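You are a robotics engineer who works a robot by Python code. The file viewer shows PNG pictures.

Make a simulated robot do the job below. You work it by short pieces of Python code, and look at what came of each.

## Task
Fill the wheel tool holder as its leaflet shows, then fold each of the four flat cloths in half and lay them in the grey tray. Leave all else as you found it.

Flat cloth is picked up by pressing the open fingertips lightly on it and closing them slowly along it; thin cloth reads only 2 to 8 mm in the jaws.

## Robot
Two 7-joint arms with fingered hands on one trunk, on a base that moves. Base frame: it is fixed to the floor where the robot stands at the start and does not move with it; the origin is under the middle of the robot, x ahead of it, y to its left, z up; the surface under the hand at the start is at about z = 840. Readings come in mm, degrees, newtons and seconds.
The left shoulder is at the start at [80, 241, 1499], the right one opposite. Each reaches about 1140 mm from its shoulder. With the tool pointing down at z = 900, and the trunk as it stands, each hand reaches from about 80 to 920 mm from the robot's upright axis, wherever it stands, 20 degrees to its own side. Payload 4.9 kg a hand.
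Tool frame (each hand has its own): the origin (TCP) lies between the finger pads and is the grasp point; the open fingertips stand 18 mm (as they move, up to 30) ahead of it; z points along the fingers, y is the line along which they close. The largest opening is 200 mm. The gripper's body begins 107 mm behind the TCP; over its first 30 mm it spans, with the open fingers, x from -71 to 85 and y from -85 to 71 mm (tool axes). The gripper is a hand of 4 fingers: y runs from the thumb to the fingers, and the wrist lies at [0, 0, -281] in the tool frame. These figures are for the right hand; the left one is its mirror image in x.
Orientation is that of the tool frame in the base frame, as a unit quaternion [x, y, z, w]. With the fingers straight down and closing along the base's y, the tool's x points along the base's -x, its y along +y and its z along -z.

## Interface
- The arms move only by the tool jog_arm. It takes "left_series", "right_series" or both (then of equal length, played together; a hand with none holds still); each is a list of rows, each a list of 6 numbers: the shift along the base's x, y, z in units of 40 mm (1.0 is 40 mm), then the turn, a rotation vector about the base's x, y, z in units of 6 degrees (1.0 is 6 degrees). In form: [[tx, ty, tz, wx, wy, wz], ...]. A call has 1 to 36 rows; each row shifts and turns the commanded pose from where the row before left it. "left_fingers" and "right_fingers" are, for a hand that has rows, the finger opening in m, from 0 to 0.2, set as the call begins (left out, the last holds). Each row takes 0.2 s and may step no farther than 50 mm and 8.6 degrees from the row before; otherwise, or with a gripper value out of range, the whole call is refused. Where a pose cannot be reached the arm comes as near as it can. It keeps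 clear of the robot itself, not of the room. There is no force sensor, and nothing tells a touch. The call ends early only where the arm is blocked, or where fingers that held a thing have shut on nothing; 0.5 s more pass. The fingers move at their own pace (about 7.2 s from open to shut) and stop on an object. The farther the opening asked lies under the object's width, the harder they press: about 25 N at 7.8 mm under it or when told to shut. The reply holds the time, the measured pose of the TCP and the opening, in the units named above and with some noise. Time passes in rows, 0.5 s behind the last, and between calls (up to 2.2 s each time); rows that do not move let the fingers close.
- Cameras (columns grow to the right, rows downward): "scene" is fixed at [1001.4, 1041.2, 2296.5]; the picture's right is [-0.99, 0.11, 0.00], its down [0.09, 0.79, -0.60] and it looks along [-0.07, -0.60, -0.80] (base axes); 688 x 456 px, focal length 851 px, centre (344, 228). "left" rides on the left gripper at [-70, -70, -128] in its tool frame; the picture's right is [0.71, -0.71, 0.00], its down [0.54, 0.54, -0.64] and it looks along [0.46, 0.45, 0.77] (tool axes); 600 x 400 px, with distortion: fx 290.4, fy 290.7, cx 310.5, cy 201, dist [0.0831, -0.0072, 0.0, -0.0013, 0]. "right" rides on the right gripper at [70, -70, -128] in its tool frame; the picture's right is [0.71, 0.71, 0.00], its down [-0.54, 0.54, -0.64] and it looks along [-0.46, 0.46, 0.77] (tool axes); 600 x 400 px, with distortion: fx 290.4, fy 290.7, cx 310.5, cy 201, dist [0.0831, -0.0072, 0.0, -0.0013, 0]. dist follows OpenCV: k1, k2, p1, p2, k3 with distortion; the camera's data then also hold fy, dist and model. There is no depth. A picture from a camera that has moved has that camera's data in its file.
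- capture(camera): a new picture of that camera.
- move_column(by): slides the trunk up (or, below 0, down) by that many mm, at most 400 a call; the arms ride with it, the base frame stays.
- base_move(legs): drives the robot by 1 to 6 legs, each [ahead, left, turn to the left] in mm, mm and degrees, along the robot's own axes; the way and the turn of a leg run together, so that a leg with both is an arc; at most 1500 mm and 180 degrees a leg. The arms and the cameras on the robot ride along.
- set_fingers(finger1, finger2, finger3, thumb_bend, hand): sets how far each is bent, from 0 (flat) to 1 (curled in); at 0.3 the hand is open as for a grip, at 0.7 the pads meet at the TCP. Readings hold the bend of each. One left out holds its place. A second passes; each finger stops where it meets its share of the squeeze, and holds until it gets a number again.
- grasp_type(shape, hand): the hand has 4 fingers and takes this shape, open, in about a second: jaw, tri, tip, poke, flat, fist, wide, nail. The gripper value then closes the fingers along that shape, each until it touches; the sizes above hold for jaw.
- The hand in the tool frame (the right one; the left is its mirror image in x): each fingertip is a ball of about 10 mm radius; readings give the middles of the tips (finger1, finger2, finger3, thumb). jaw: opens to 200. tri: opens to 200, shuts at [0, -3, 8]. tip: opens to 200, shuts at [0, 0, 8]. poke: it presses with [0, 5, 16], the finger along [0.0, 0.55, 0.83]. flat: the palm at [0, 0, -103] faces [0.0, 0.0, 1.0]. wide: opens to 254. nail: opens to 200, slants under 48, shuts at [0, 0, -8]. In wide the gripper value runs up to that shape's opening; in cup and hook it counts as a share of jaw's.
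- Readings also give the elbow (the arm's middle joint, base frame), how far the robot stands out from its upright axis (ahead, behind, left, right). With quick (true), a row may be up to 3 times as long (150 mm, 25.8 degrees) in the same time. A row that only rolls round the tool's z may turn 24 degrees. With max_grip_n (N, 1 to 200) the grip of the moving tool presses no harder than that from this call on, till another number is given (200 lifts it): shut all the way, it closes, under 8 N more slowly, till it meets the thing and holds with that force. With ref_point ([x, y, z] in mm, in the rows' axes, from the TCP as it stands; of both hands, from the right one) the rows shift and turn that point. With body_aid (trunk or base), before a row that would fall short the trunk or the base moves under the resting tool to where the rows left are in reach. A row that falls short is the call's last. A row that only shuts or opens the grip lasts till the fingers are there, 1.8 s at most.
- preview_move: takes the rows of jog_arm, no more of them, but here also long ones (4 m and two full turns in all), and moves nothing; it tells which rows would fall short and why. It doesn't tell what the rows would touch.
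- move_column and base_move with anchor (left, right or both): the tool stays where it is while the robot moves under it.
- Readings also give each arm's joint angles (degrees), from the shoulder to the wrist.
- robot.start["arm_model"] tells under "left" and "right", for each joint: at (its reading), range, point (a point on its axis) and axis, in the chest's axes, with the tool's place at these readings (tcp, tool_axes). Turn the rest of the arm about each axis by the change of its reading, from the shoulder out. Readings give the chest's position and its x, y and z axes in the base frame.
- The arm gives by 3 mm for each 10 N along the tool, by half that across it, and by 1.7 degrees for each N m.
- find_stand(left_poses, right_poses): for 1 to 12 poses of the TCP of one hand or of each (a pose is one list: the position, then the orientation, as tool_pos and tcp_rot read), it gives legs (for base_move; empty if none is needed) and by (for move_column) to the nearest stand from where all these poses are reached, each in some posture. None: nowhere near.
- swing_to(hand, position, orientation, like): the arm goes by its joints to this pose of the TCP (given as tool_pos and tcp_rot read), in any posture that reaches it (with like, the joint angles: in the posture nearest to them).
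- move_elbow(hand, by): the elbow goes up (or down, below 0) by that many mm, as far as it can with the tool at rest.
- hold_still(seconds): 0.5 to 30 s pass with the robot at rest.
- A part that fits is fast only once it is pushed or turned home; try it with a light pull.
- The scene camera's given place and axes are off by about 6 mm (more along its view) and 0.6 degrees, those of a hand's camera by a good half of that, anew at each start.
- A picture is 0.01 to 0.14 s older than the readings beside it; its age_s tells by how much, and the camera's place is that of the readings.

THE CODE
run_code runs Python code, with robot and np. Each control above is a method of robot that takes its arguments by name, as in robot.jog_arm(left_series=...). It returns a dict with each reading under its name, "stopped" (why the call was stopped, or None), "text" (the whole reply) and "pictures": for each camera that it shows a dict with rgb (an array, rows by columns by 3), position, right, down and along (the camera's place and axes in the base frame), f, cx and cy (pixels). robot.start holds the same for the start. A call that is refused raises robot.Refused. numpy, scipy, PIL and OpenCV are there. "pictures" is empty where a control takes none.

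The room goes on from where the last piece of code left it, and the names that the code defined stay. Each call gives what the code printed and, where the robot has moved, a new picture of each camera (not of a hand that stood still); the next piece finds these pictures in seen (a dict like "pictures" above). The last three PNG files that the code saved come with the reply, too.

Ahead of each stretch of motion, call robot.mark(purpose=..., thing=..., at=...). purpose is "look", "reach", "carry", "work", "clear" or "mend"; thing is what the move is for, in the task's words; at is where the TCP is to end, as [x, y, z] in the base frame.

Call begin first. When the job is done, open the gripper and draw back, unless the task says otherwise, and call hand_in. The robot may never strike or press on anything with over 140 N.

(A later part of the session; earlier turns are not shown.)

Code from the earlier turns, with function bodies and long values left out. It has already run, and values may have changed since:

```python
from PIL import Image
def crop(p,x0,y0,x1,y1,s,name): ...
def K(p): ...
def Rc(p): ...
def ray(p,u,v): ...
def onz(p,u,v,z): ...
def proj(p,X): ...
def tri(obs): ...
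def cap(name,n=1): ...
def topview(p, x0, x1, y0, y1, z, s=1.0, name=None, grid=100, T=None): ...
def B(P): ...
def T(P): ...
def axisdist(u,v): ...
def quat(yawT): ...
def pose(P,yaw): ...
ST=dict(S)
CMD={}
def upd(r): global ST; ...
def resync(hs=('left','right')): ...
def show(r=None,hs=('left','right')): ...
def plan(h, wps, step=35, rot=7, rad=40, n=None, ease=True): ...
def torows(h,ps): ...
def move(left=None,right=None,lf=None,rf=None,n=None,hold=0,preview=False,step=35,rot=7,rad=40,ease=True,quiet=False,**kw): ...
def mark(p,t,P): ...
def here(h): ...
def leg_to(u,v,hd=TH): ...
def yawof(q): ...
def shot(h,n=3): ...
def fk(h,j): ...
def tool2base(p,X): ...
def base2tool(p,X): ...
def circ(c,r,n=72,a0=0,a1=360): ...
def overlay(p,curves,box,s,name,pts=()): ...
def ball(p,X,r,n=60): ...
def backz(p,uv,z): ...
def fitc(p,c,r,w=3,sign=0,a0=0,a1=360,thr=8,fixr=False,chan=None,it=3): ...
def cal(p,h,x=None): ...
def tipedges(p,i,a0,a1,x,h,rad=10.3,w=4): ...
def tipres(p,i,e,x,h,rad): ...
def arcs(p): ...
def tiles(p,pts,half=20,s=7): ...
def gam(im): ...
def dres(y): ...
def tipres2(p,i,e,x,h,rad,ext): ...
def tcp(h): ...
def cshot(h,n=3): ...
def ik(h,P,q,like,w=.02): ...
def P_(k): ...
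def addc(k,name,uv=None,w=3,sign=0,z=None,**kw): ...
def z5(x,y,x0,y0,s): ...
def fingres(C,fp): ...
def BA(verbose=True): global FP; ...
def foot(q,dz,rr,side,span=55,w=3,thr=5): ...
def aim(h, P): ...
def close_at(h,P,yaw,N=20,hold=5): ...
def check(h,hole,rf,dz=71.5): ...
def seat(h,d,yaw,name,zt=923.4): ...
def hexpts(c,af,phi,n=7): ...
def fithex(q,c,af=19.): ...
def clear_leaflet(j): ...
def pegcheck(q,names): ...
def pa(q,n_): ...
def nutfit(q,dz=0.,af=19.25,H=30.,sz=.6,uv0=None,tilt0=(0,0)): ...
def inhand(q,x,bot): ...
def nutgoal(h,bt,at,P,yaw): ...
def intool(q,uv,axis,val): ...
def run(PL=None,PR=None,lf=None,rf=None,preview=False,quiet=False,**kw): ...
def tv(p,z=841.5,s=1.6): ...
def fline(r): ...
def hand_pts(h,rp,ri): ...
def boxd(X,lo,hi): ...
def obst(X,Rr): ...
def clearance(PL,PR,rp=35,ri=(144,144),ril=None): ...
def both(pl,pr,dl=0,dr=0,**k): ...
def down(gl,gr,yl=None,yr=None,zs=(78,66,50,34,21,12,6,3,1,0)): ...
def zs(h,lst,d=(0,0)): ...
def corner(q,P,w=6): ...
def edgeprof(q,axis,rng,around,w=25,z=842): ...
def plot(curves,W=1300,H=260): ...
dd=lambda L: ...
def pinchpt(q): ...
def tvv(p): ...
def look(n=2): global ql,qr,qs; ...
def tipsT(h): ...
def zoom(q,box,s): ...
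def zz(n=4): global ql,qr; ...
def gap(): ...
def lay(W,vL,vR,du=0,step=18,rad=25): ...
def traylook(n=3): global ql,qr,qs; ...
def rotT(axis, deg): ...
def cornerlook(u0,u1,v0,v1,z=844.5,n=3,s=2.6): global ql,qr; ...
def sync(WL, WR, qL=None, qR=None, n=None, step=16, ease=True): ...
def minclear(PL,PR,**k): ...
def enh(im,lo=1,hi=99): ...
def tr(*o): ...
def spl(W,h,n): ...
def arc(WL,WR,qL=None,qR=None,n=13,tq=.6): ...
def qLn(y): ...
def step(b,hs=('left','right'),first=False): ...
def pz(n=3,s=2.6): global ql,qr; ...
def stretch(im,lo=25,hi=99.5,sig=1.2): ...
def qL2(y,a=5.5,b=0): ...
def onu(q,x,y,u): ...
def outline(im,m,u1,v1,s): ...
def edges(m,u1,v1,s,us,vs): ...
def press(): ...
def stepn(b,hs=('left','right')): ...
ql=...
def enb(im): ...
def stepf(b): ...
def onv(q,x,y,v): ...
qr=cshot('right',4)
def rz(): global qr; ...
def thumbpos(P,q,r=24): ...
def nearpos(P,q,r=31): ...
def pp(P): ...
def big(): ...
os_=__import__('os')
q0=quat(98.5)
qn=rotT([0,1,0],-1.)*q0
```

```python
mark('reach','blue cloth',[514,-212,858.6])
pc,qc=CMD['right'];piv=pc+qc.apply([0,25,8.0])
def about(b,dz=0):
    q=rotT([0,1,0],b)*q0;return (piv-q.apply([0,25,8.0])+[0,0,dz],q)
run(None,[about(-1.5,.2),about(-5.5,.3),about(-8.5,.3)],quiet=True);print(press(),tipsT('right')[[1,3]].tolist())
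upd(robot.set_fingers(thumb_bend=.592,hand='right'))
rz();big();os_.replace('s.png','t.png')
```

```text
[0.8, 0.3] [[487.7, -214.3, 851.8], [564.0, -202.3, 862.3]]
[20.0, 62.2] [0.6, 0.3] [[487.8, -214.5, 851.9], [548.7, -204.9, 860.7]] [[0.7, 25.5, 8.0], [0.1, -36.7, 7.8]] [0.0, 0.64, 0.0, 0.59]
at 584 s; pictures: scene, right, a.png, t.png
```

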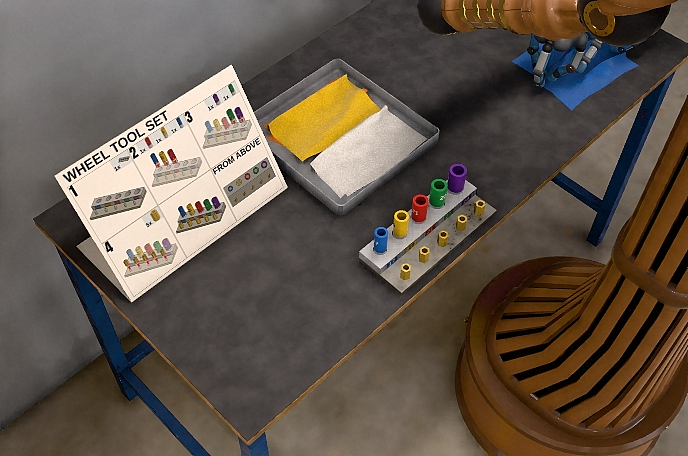

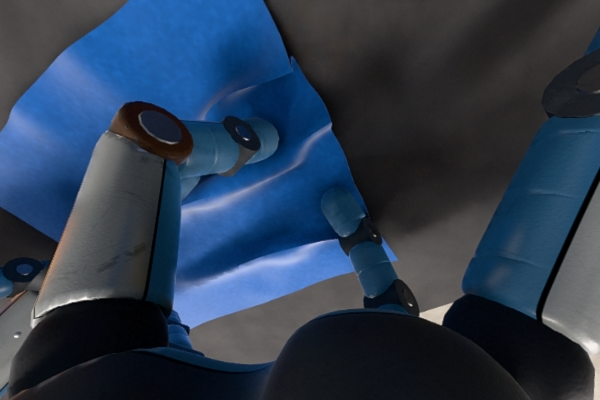

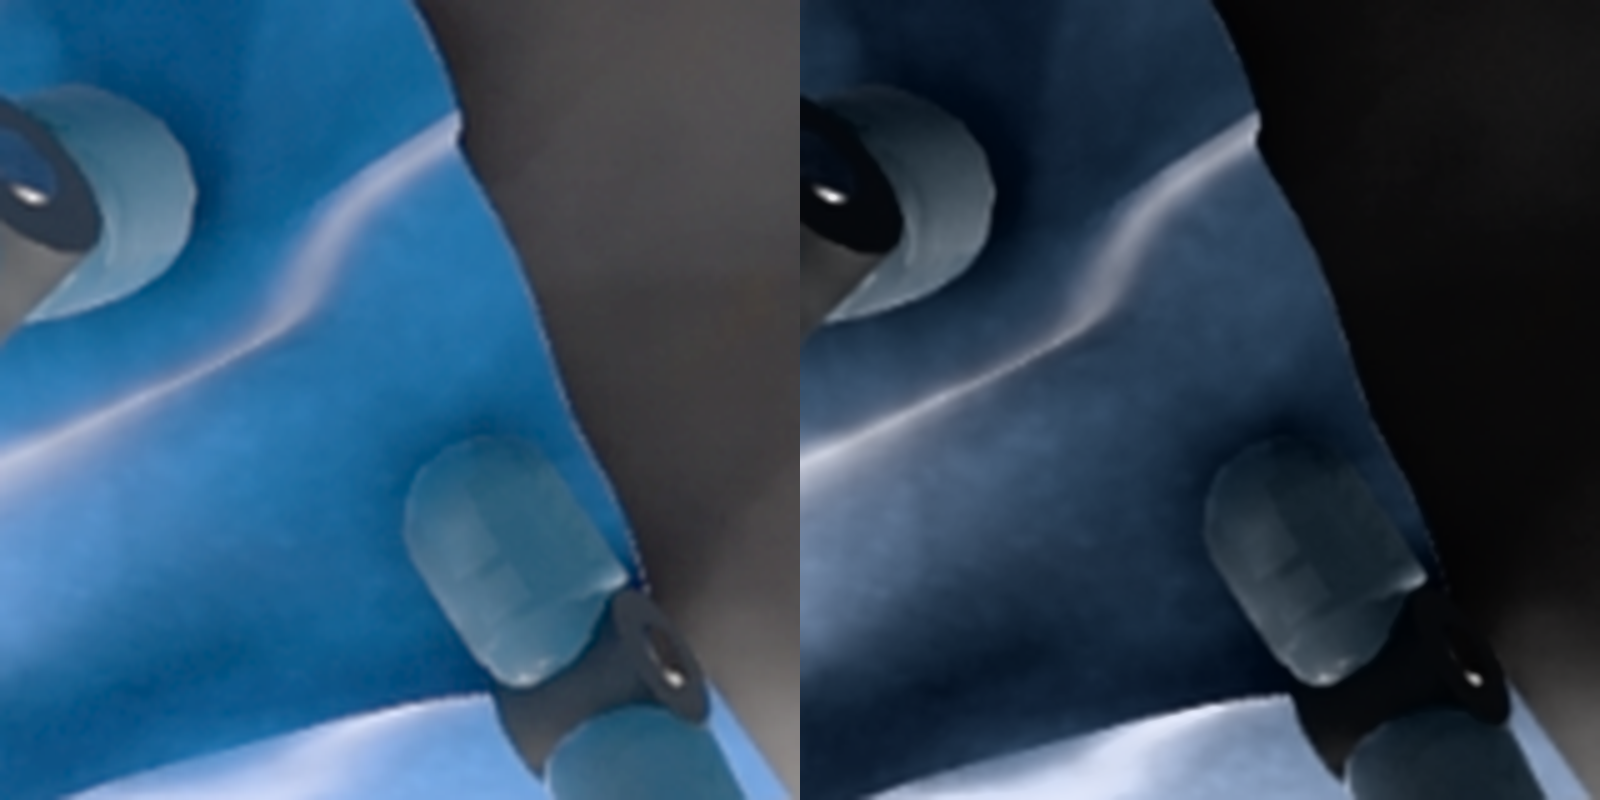

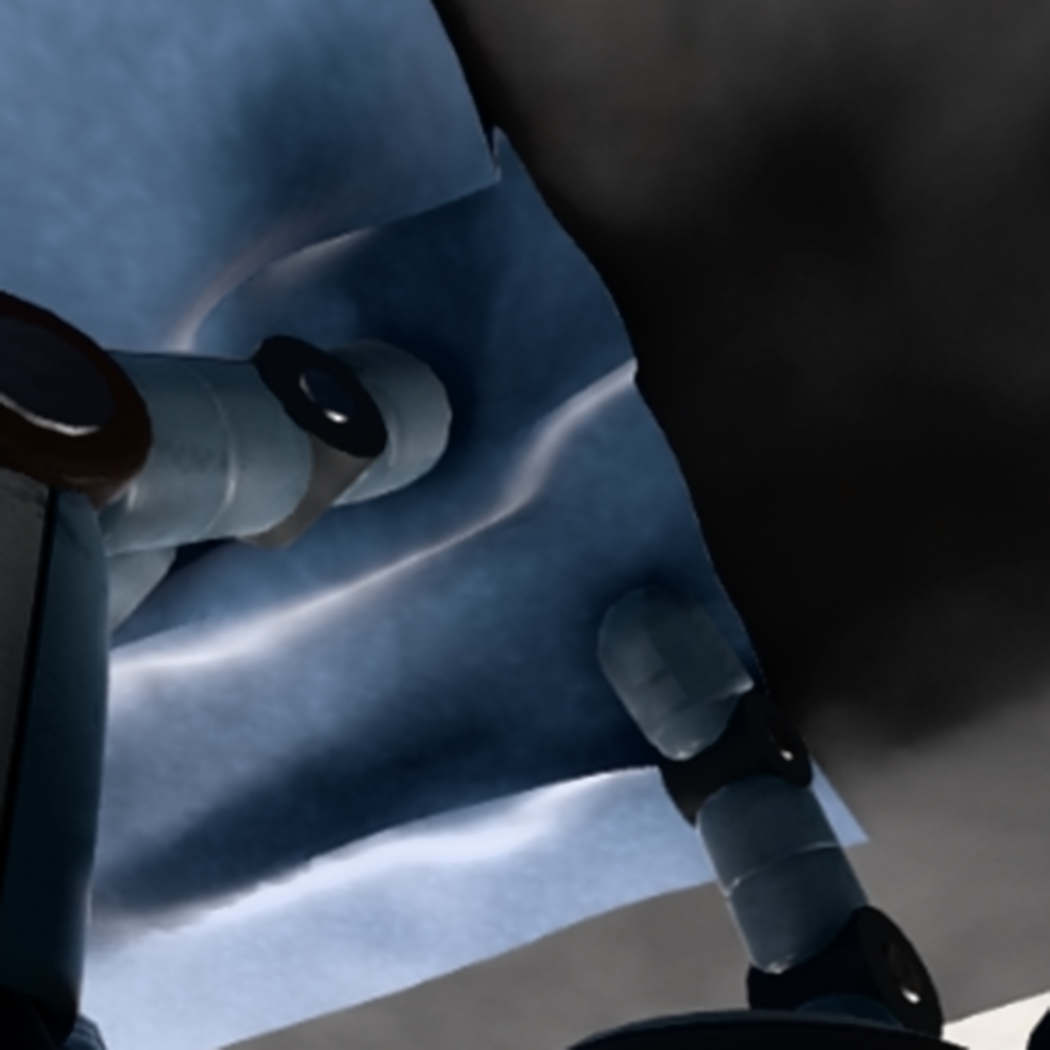

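```python
upd(robot.set_fingers(thumb_bend=.604,hand='right'))
run(None,[about(-5.5,.3),about(-2,.2),about(.1,0)],quiet=True);print(here('right'))
rz();cornerlook(360,700,-290,70,z=841.5,n=3,s=2);big()
```

```text
[ 513.9 -212.   859.1]
[20.0, 59.8] [0.5, 0.4] [[488.3, -214.3, 851.6], [547.1, -203.7, 850.9]] [[0.7, 25.5, 8.0], [-0.9, -34.3, 8.4]] [0.0, 0.64, 0.0, 0.6]
at 586 s; pictures: scene, right, a.png, t.png, s.png
```

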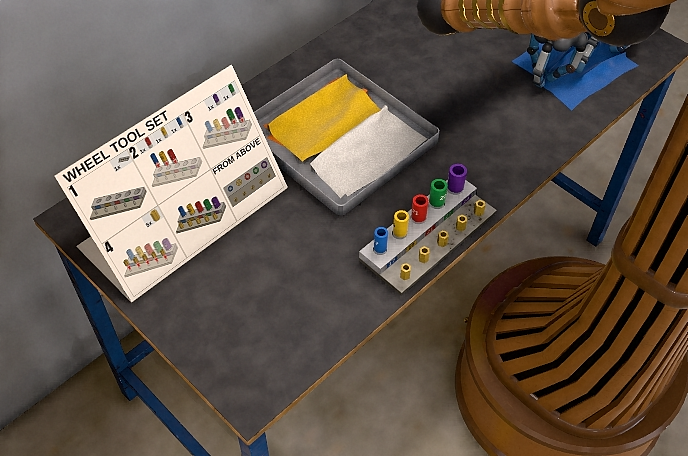

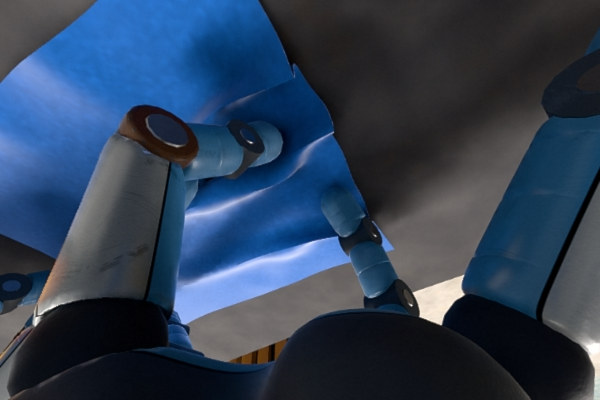

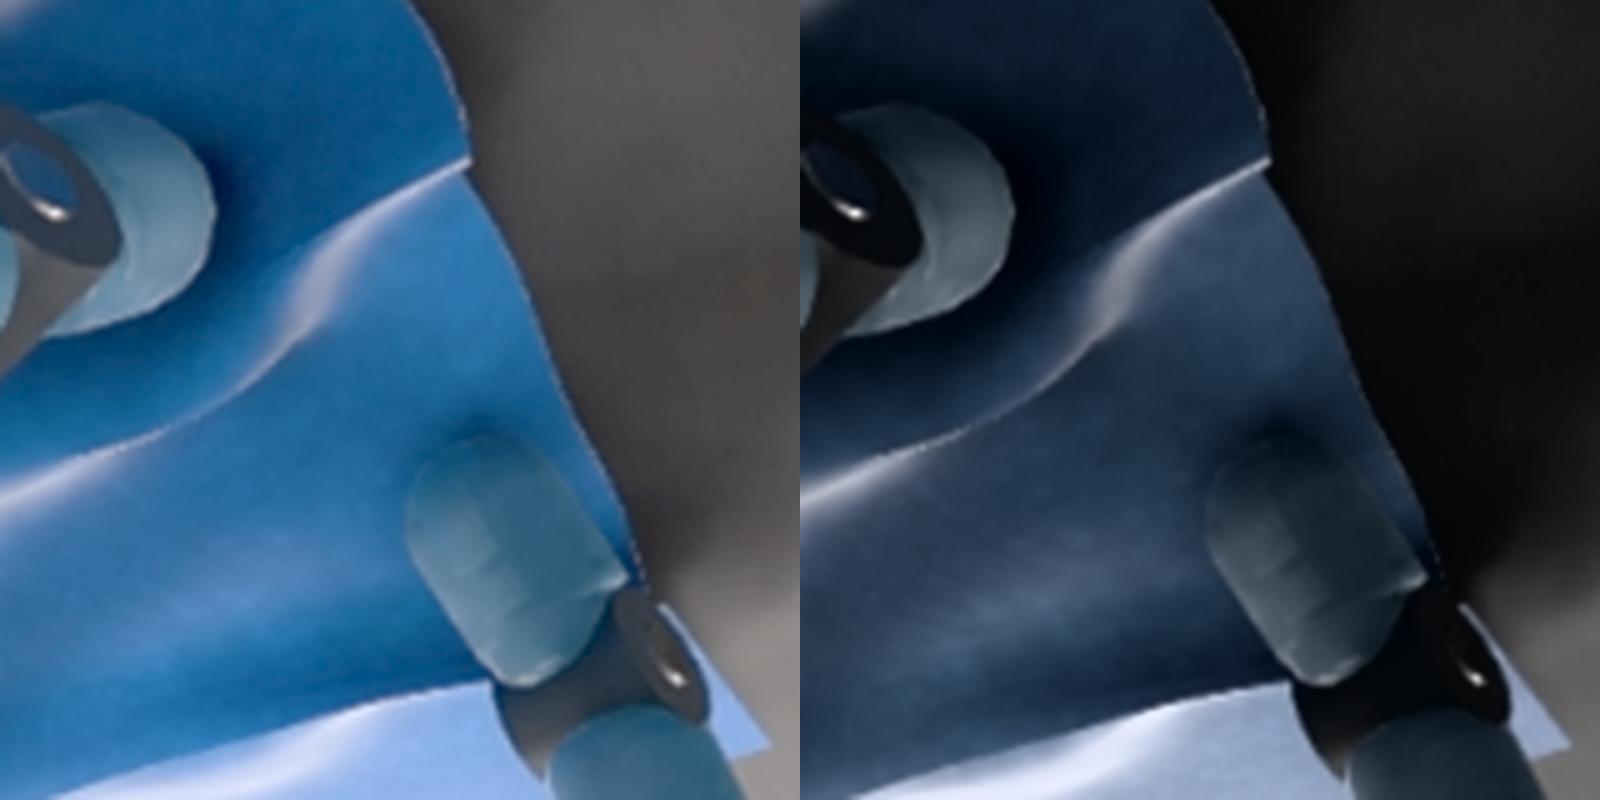

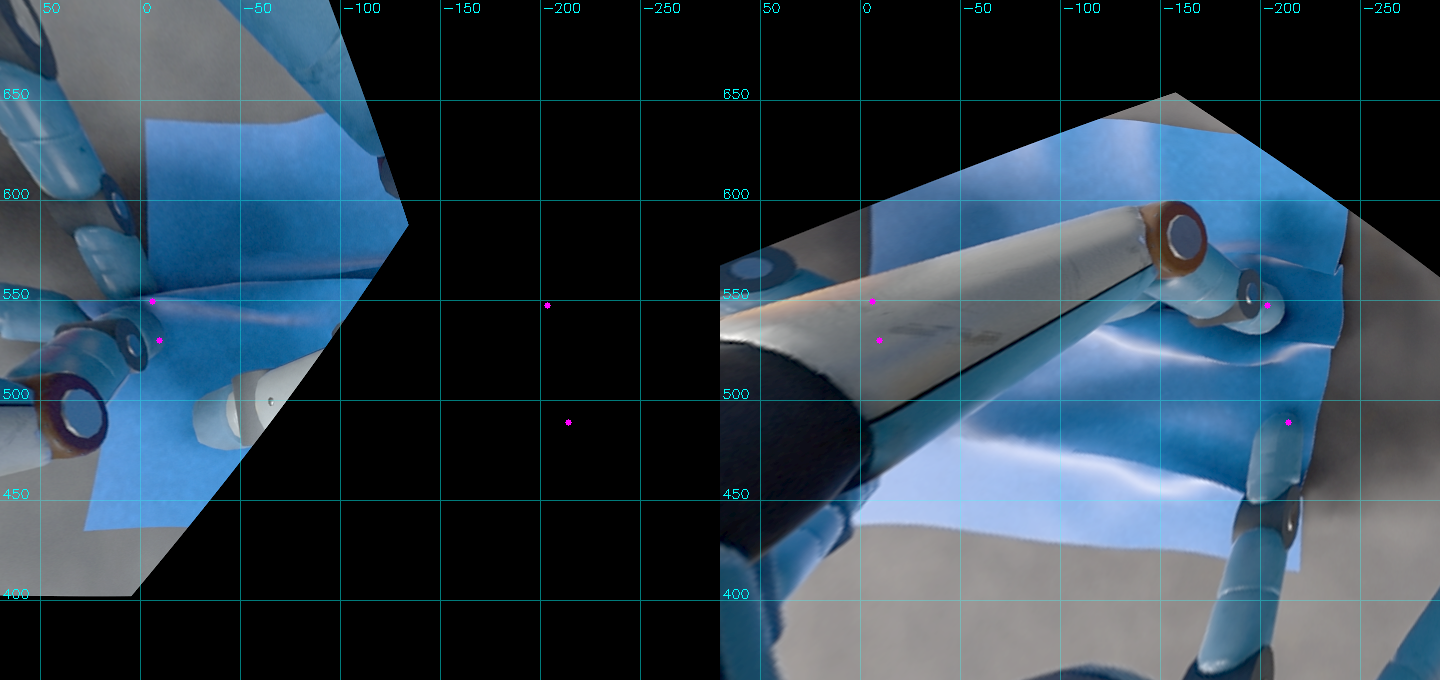

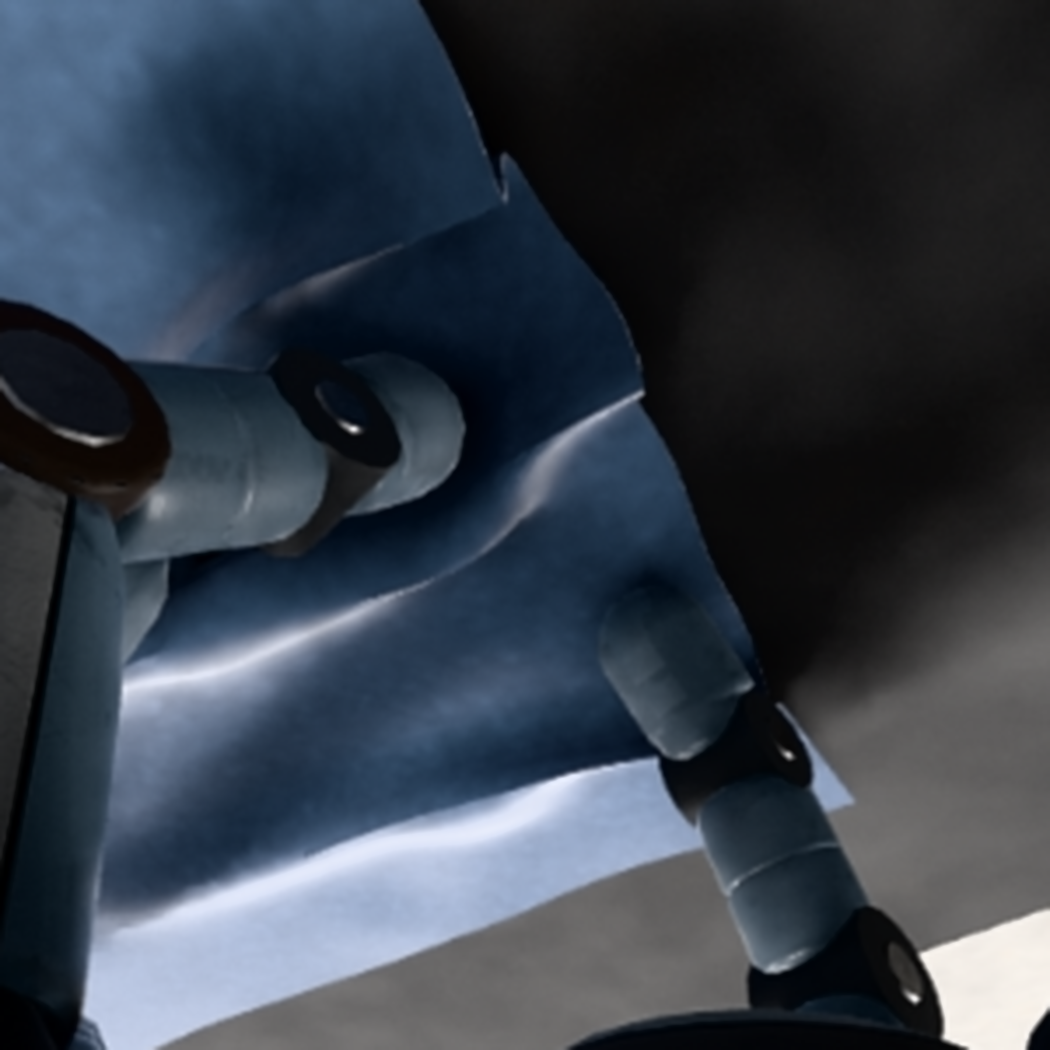

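```python
upd(robot.set_fingers(finger2=.675,thumb_bend=.64,hand='right'))
rz();big();os_.replace('s.png','t.png')
```

```text
[20.0, 43.0] [0.6, 1.1] [[497.1, -212.9, 852.4], [539.5, -205.9, 851.2]] [[0.6, 17.0, 7.8], [0.1, -26.0, 9.0]] [0.0, 0.67, 0.0, 0.64]
at 587 s; pictures: scene, a.png, t.png
```

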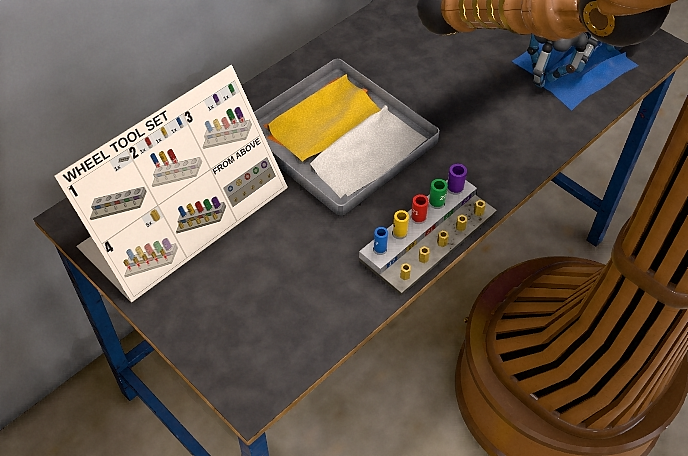

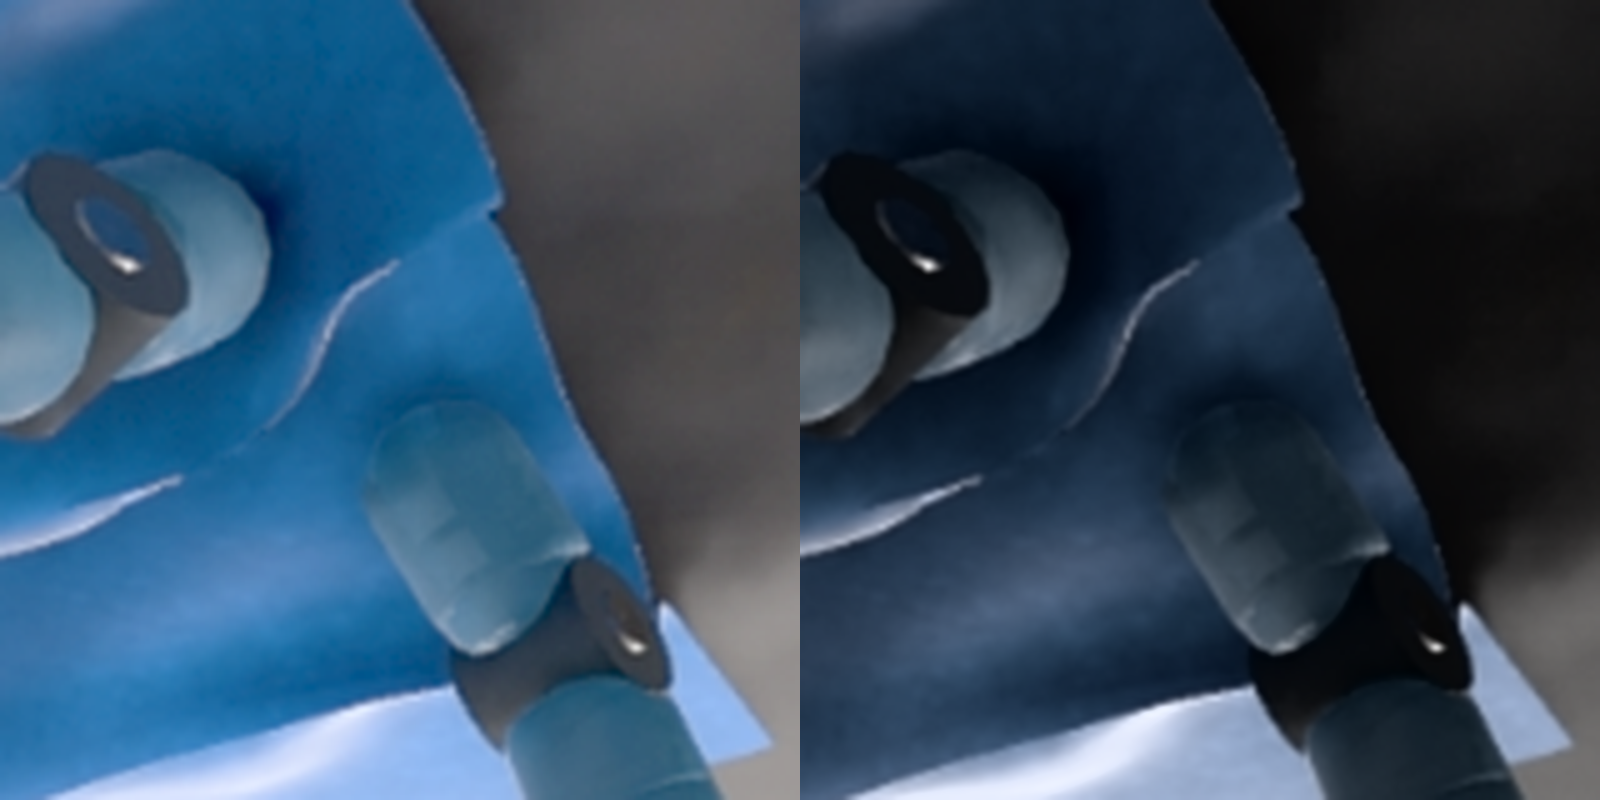

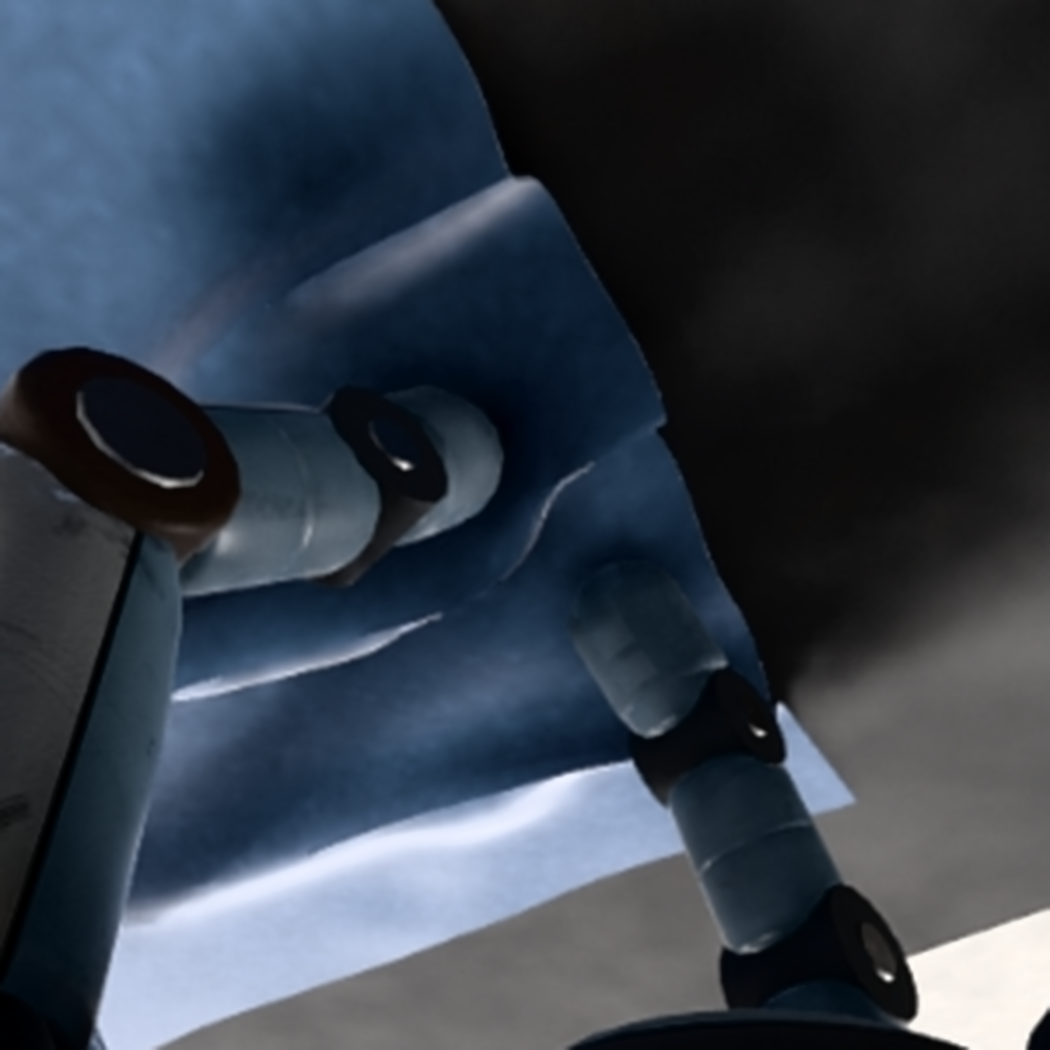

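```python
upd(robot.set_fingers(finger2=.70,thumb_bend=.675,hand='right'))
rz();big();os_.replace('s.png','t.png')
```

```text
[20.0, 27.6] [0.6, 1.2] [[504.7, -211.2, 852.3], [532.0, -206.5, 851.5]] [[0.1, 9.2, 8.0], [-0.4, -18.4, 8.8]] [0.0, 0.7, 0.0, 0.67]
at 588 s; pictures: scene, a.png, t.png
```

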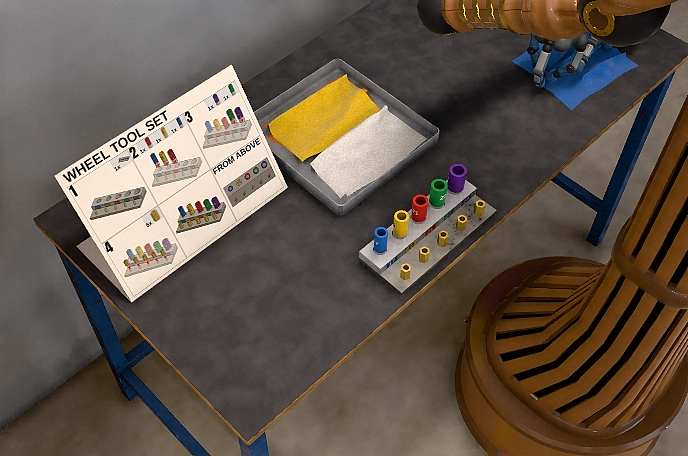

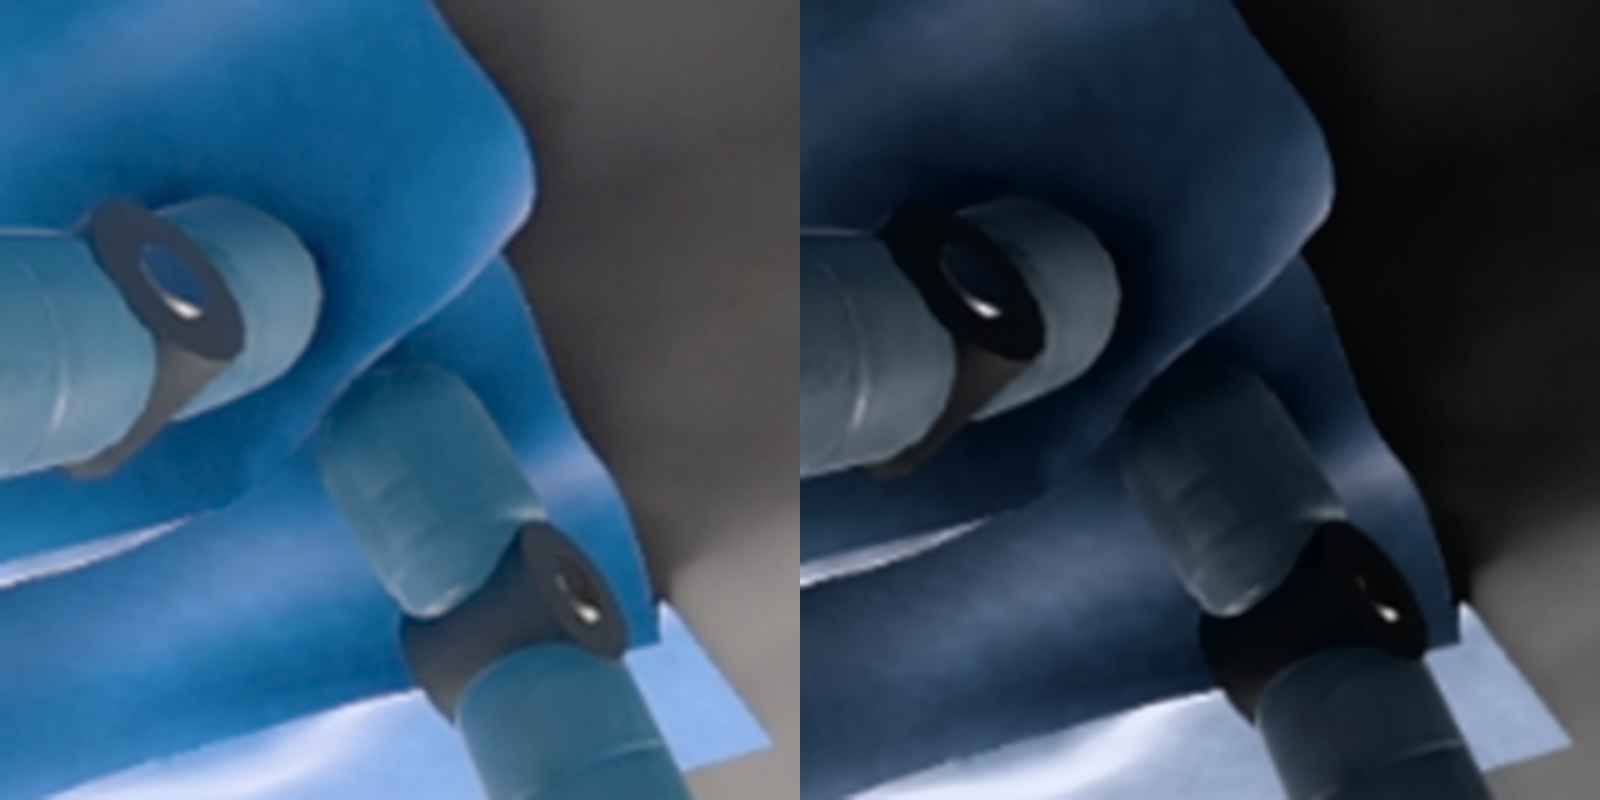

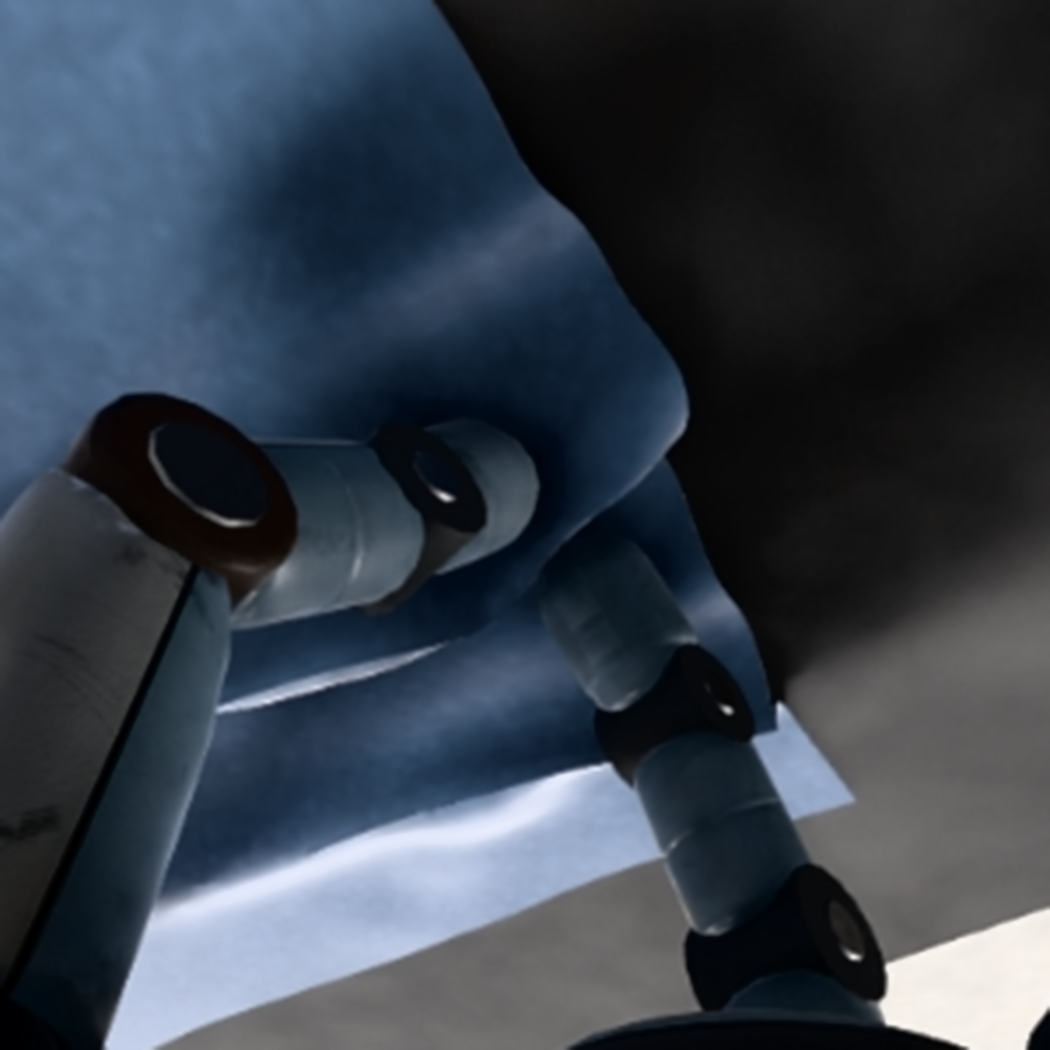

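```python
step(.77,('right',));rz();big();os_.replace('s.png','t.png')
```

```text
0.77 [20.0, 18.8] [np.float64(0.7), np.float64(0.6)] [[550.0, -5.8, 859.6], [530.4, -9.3, 858.1]] [[503.1, -210.2, 851.8], [521.7, -208.2, 853.0]]
[20.0, 18.8] [0.7, 0.6] [[503.1, -210.2, 851.8], [521.7, -208.2, 853.0]] [[-1.0, 10.0, 7.9], [-0.2, -8.7, 6.7]] [0.0, 0.7, 0.0, 0.69]
at 589 s; pictures: scene, a.png, t.png
```

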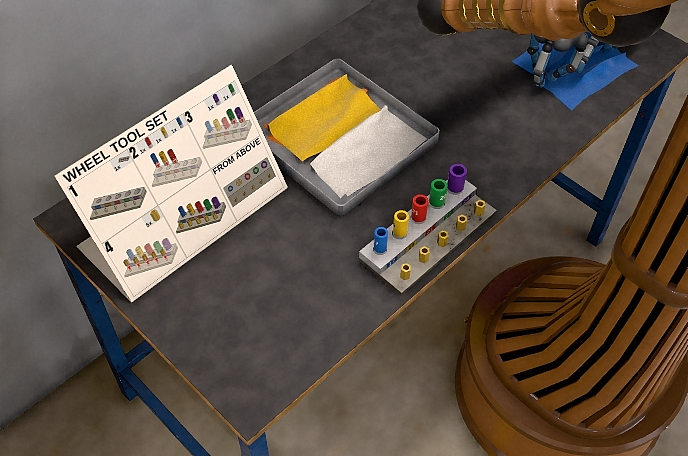

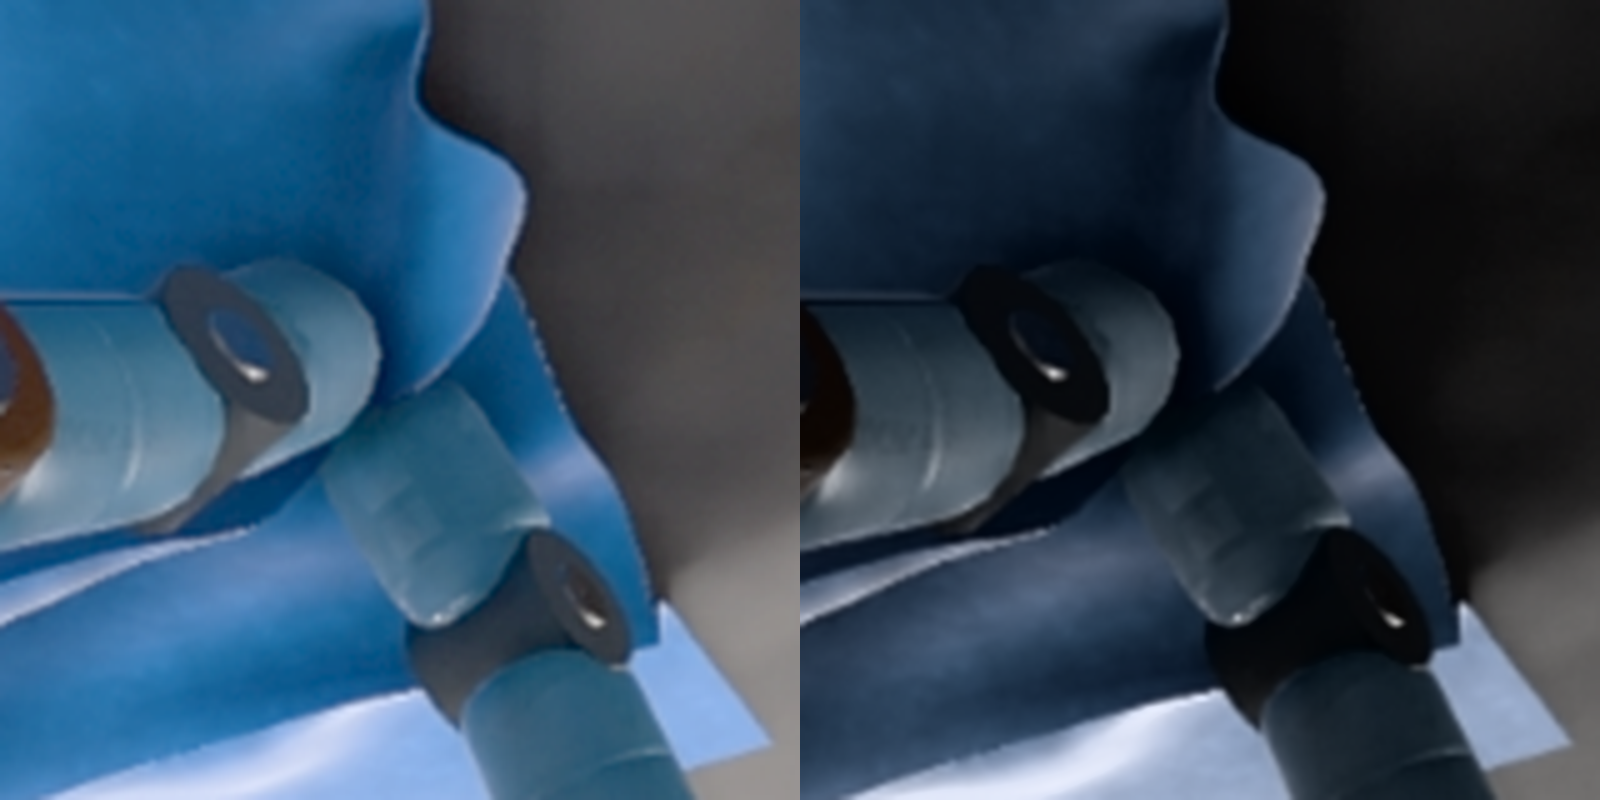

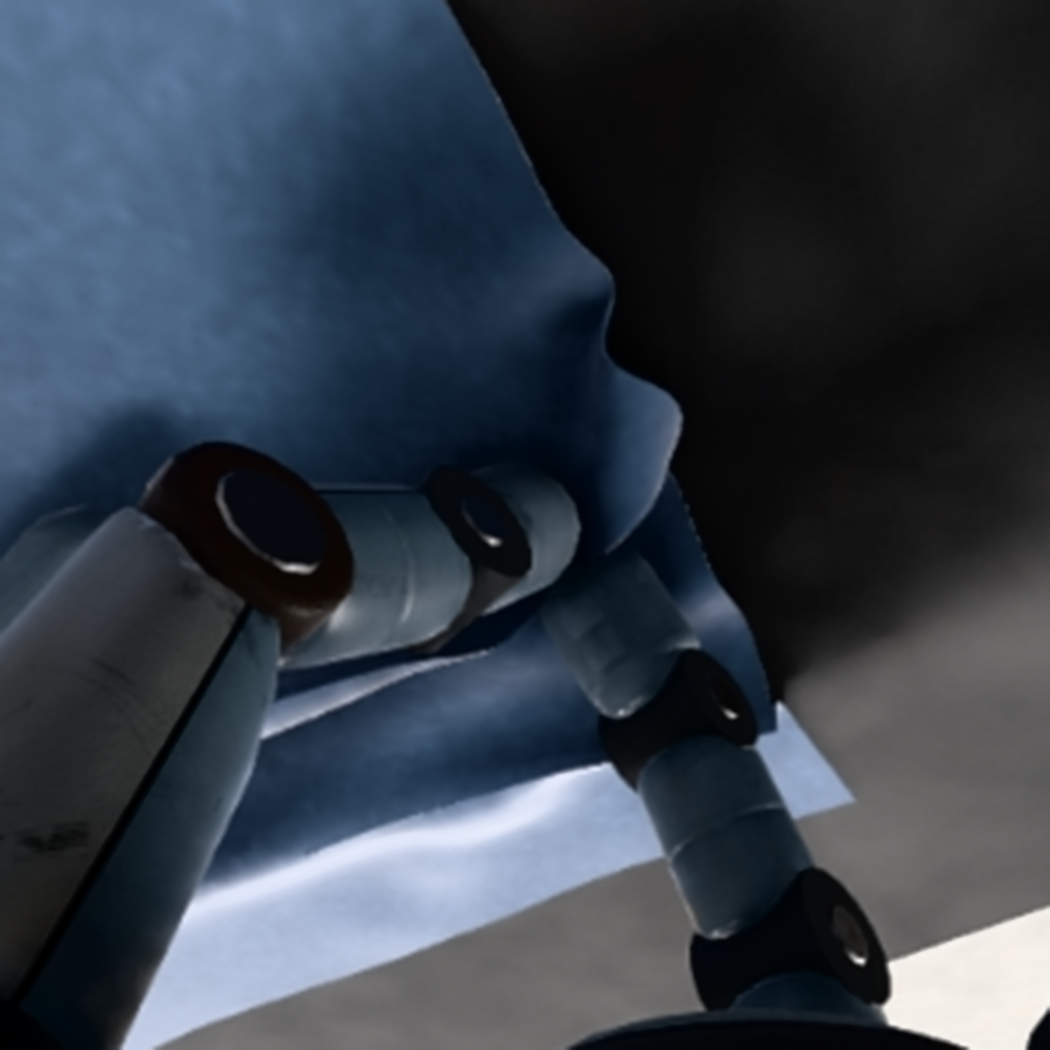

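```python
mark('work','blue cloth',here('right')+[0,0,195])
l0=here('left').copy();r0=here('right').copy();print(l0,r0)
PR=[(B(r0+[0,0,z]),CMD['right'][1]) for z in(2,5,10,17)];PL=[(B(l0+[a,0,z]),CMD['left'][1]) for a,z in((0,0),(-1,1),(-2.5,5),(-4,11))]
print(minclear(PL,PR,rp=15,ril=(33,150)))
run(PL,PR,quiet=True);rz();big();os_.replace('s.png','t.png')
```

```text
[537.9  -7.5 864.1] [ 513.9 -212.   859.1]
{'hands': (23, 3)}
23
[20.0, 19.0] [0.5, 0.4] [[503.0, -211.3, 869.0], [521.8, -208.8, 869.8]] [[-0.5, 10.3, 7.5], [-0.2, -8.7, 6.7]] [0.0, 0.7, 0.0, 0.69]
at 590 s; pictures: scene, right, left, a.png, t.png
```

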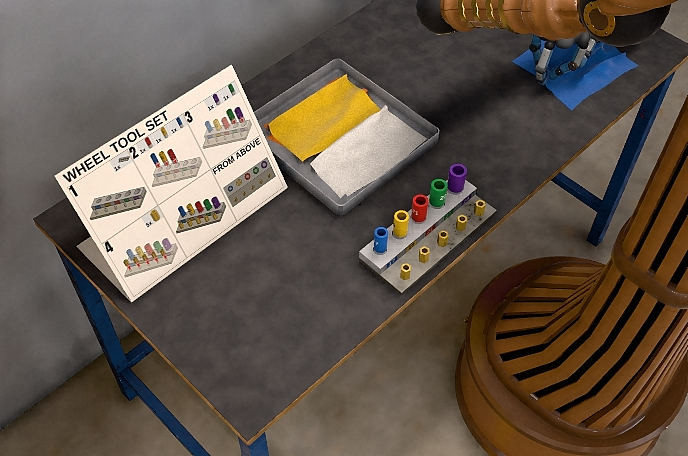

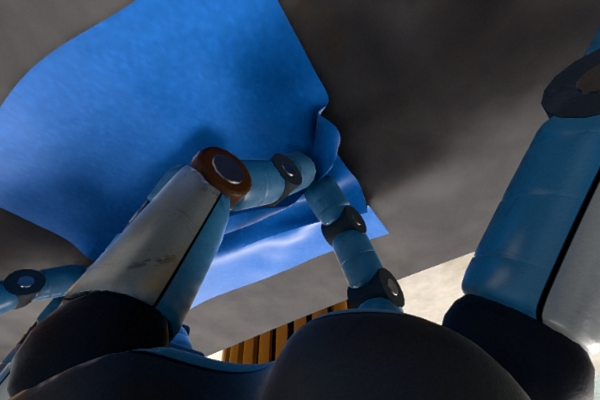

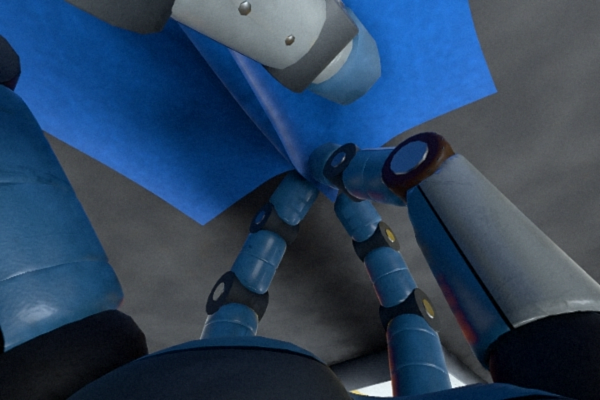

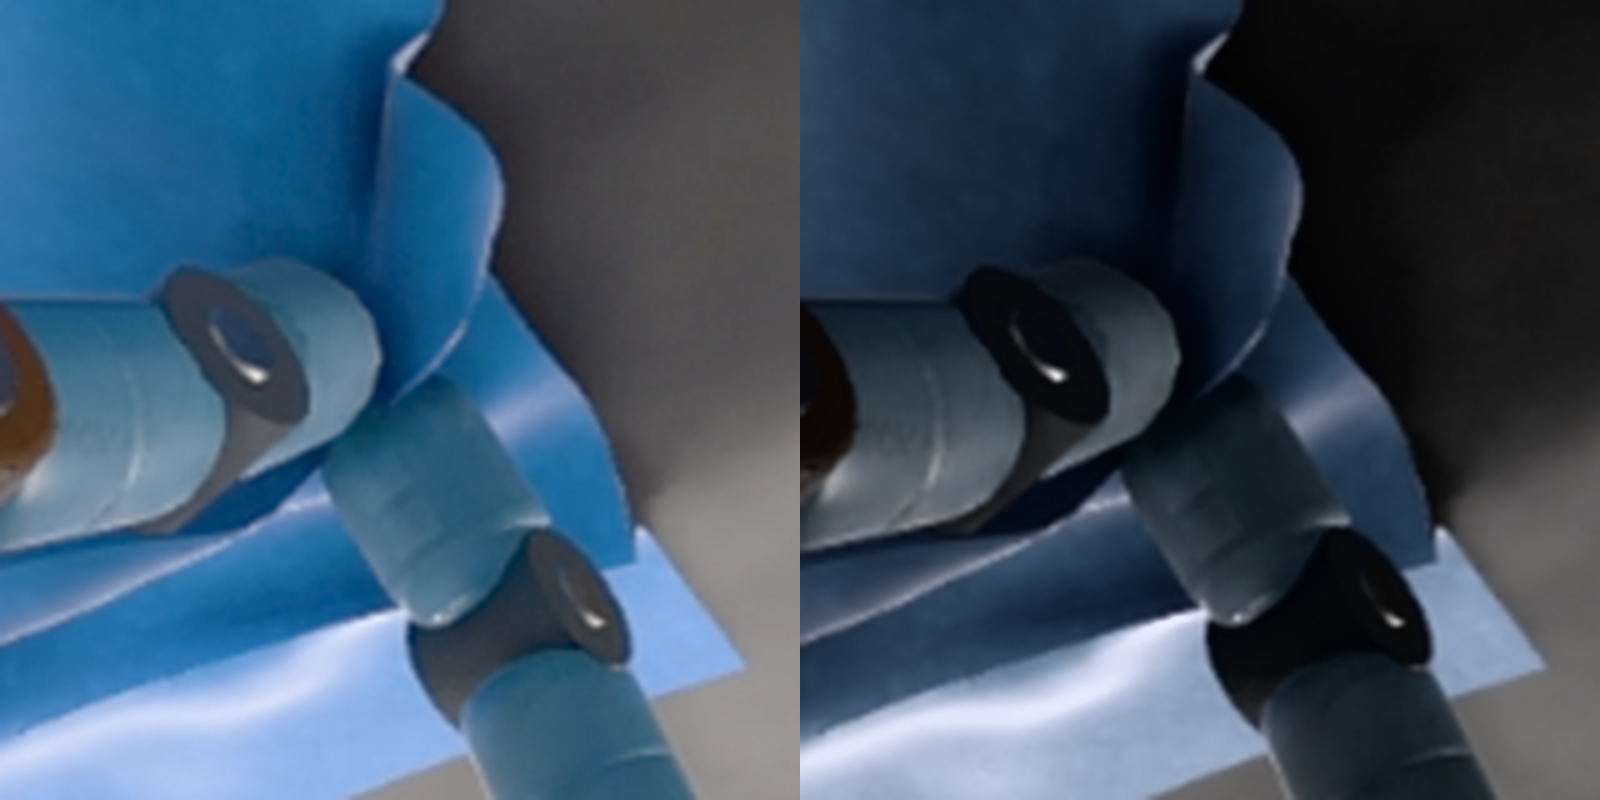

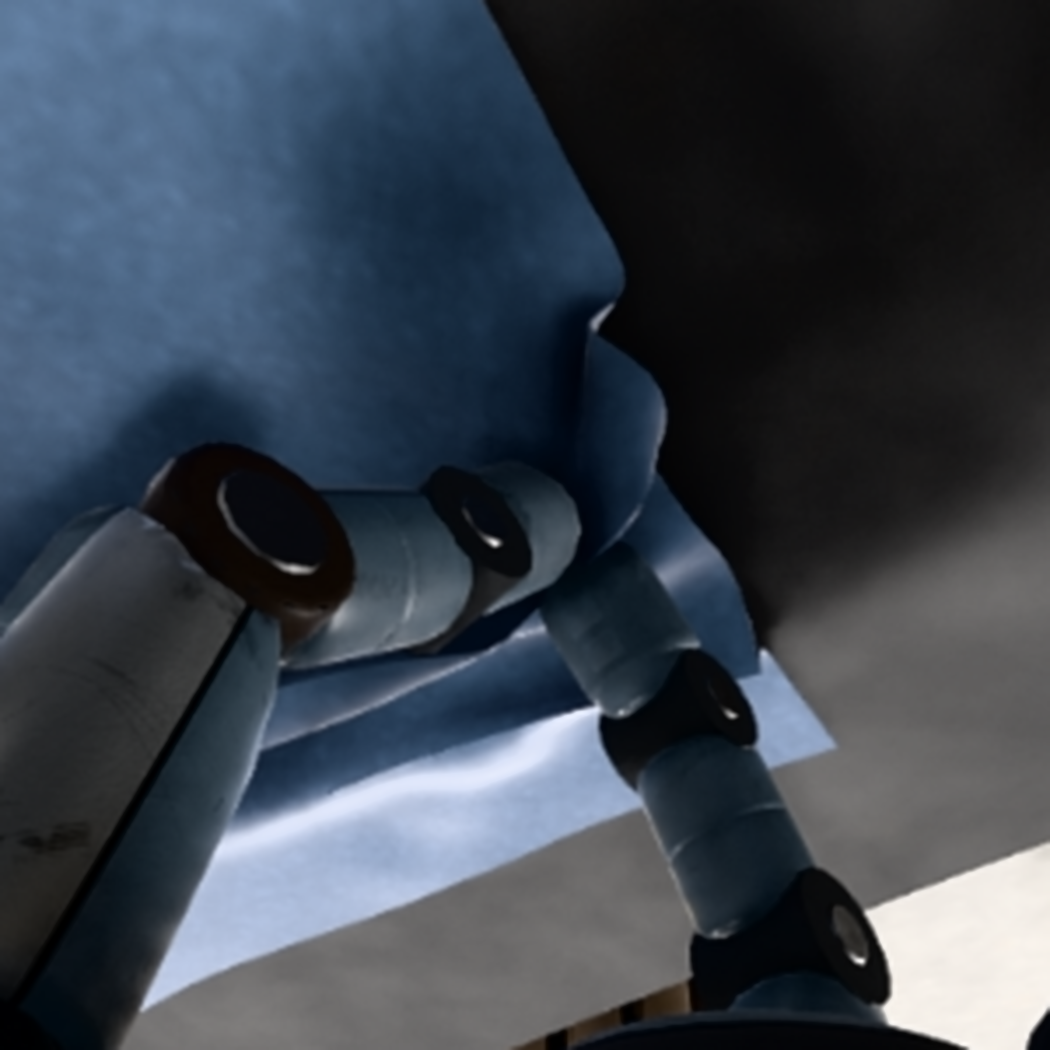

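```python
l0=here('left').copy();r0=here('right').copy()
fr=[.07,.2,.38,.58,.78,.93,1]
PL=[(B(l0+f*np.array([-8,0,50.])),CMD['left'][1]) for f in fr];PR=[(B(r0+f*np.array([2,0,49.])),CMD['right'][1]) for f in fr]
print(minclear(PL,PR,rp=15,ril=(33,150)))
run(PL,PR,quiet=True);rz();cornerlook(360,700,-290,70,z=841.5,n=3,s=2)
qs=cshot('scene',3)
Image.fromarray(topview(qs,360,700,-290,70,841.5,2.4,None,T=B,grid=50)).save('s.png')
print(pinchpt(ql),pinchpt(qr))
```

```text
{'hands': (17, 6)}
17
[20.0, 19.0] [0.4, 0.3] [[505.3, -211.1, 917.9], [524.1, -208.5, 918.7]] [[-0.5, 10.3, 7.5], [-0.2, -8.7, 6.7]] [0.0, 0.7, 0.0, 0.69]
[527.5  -8.  919.7] [ 514.8 -209.9  918.2]
at 592 s; pictures: scene, right, left, a.png, t.png, s.png
```

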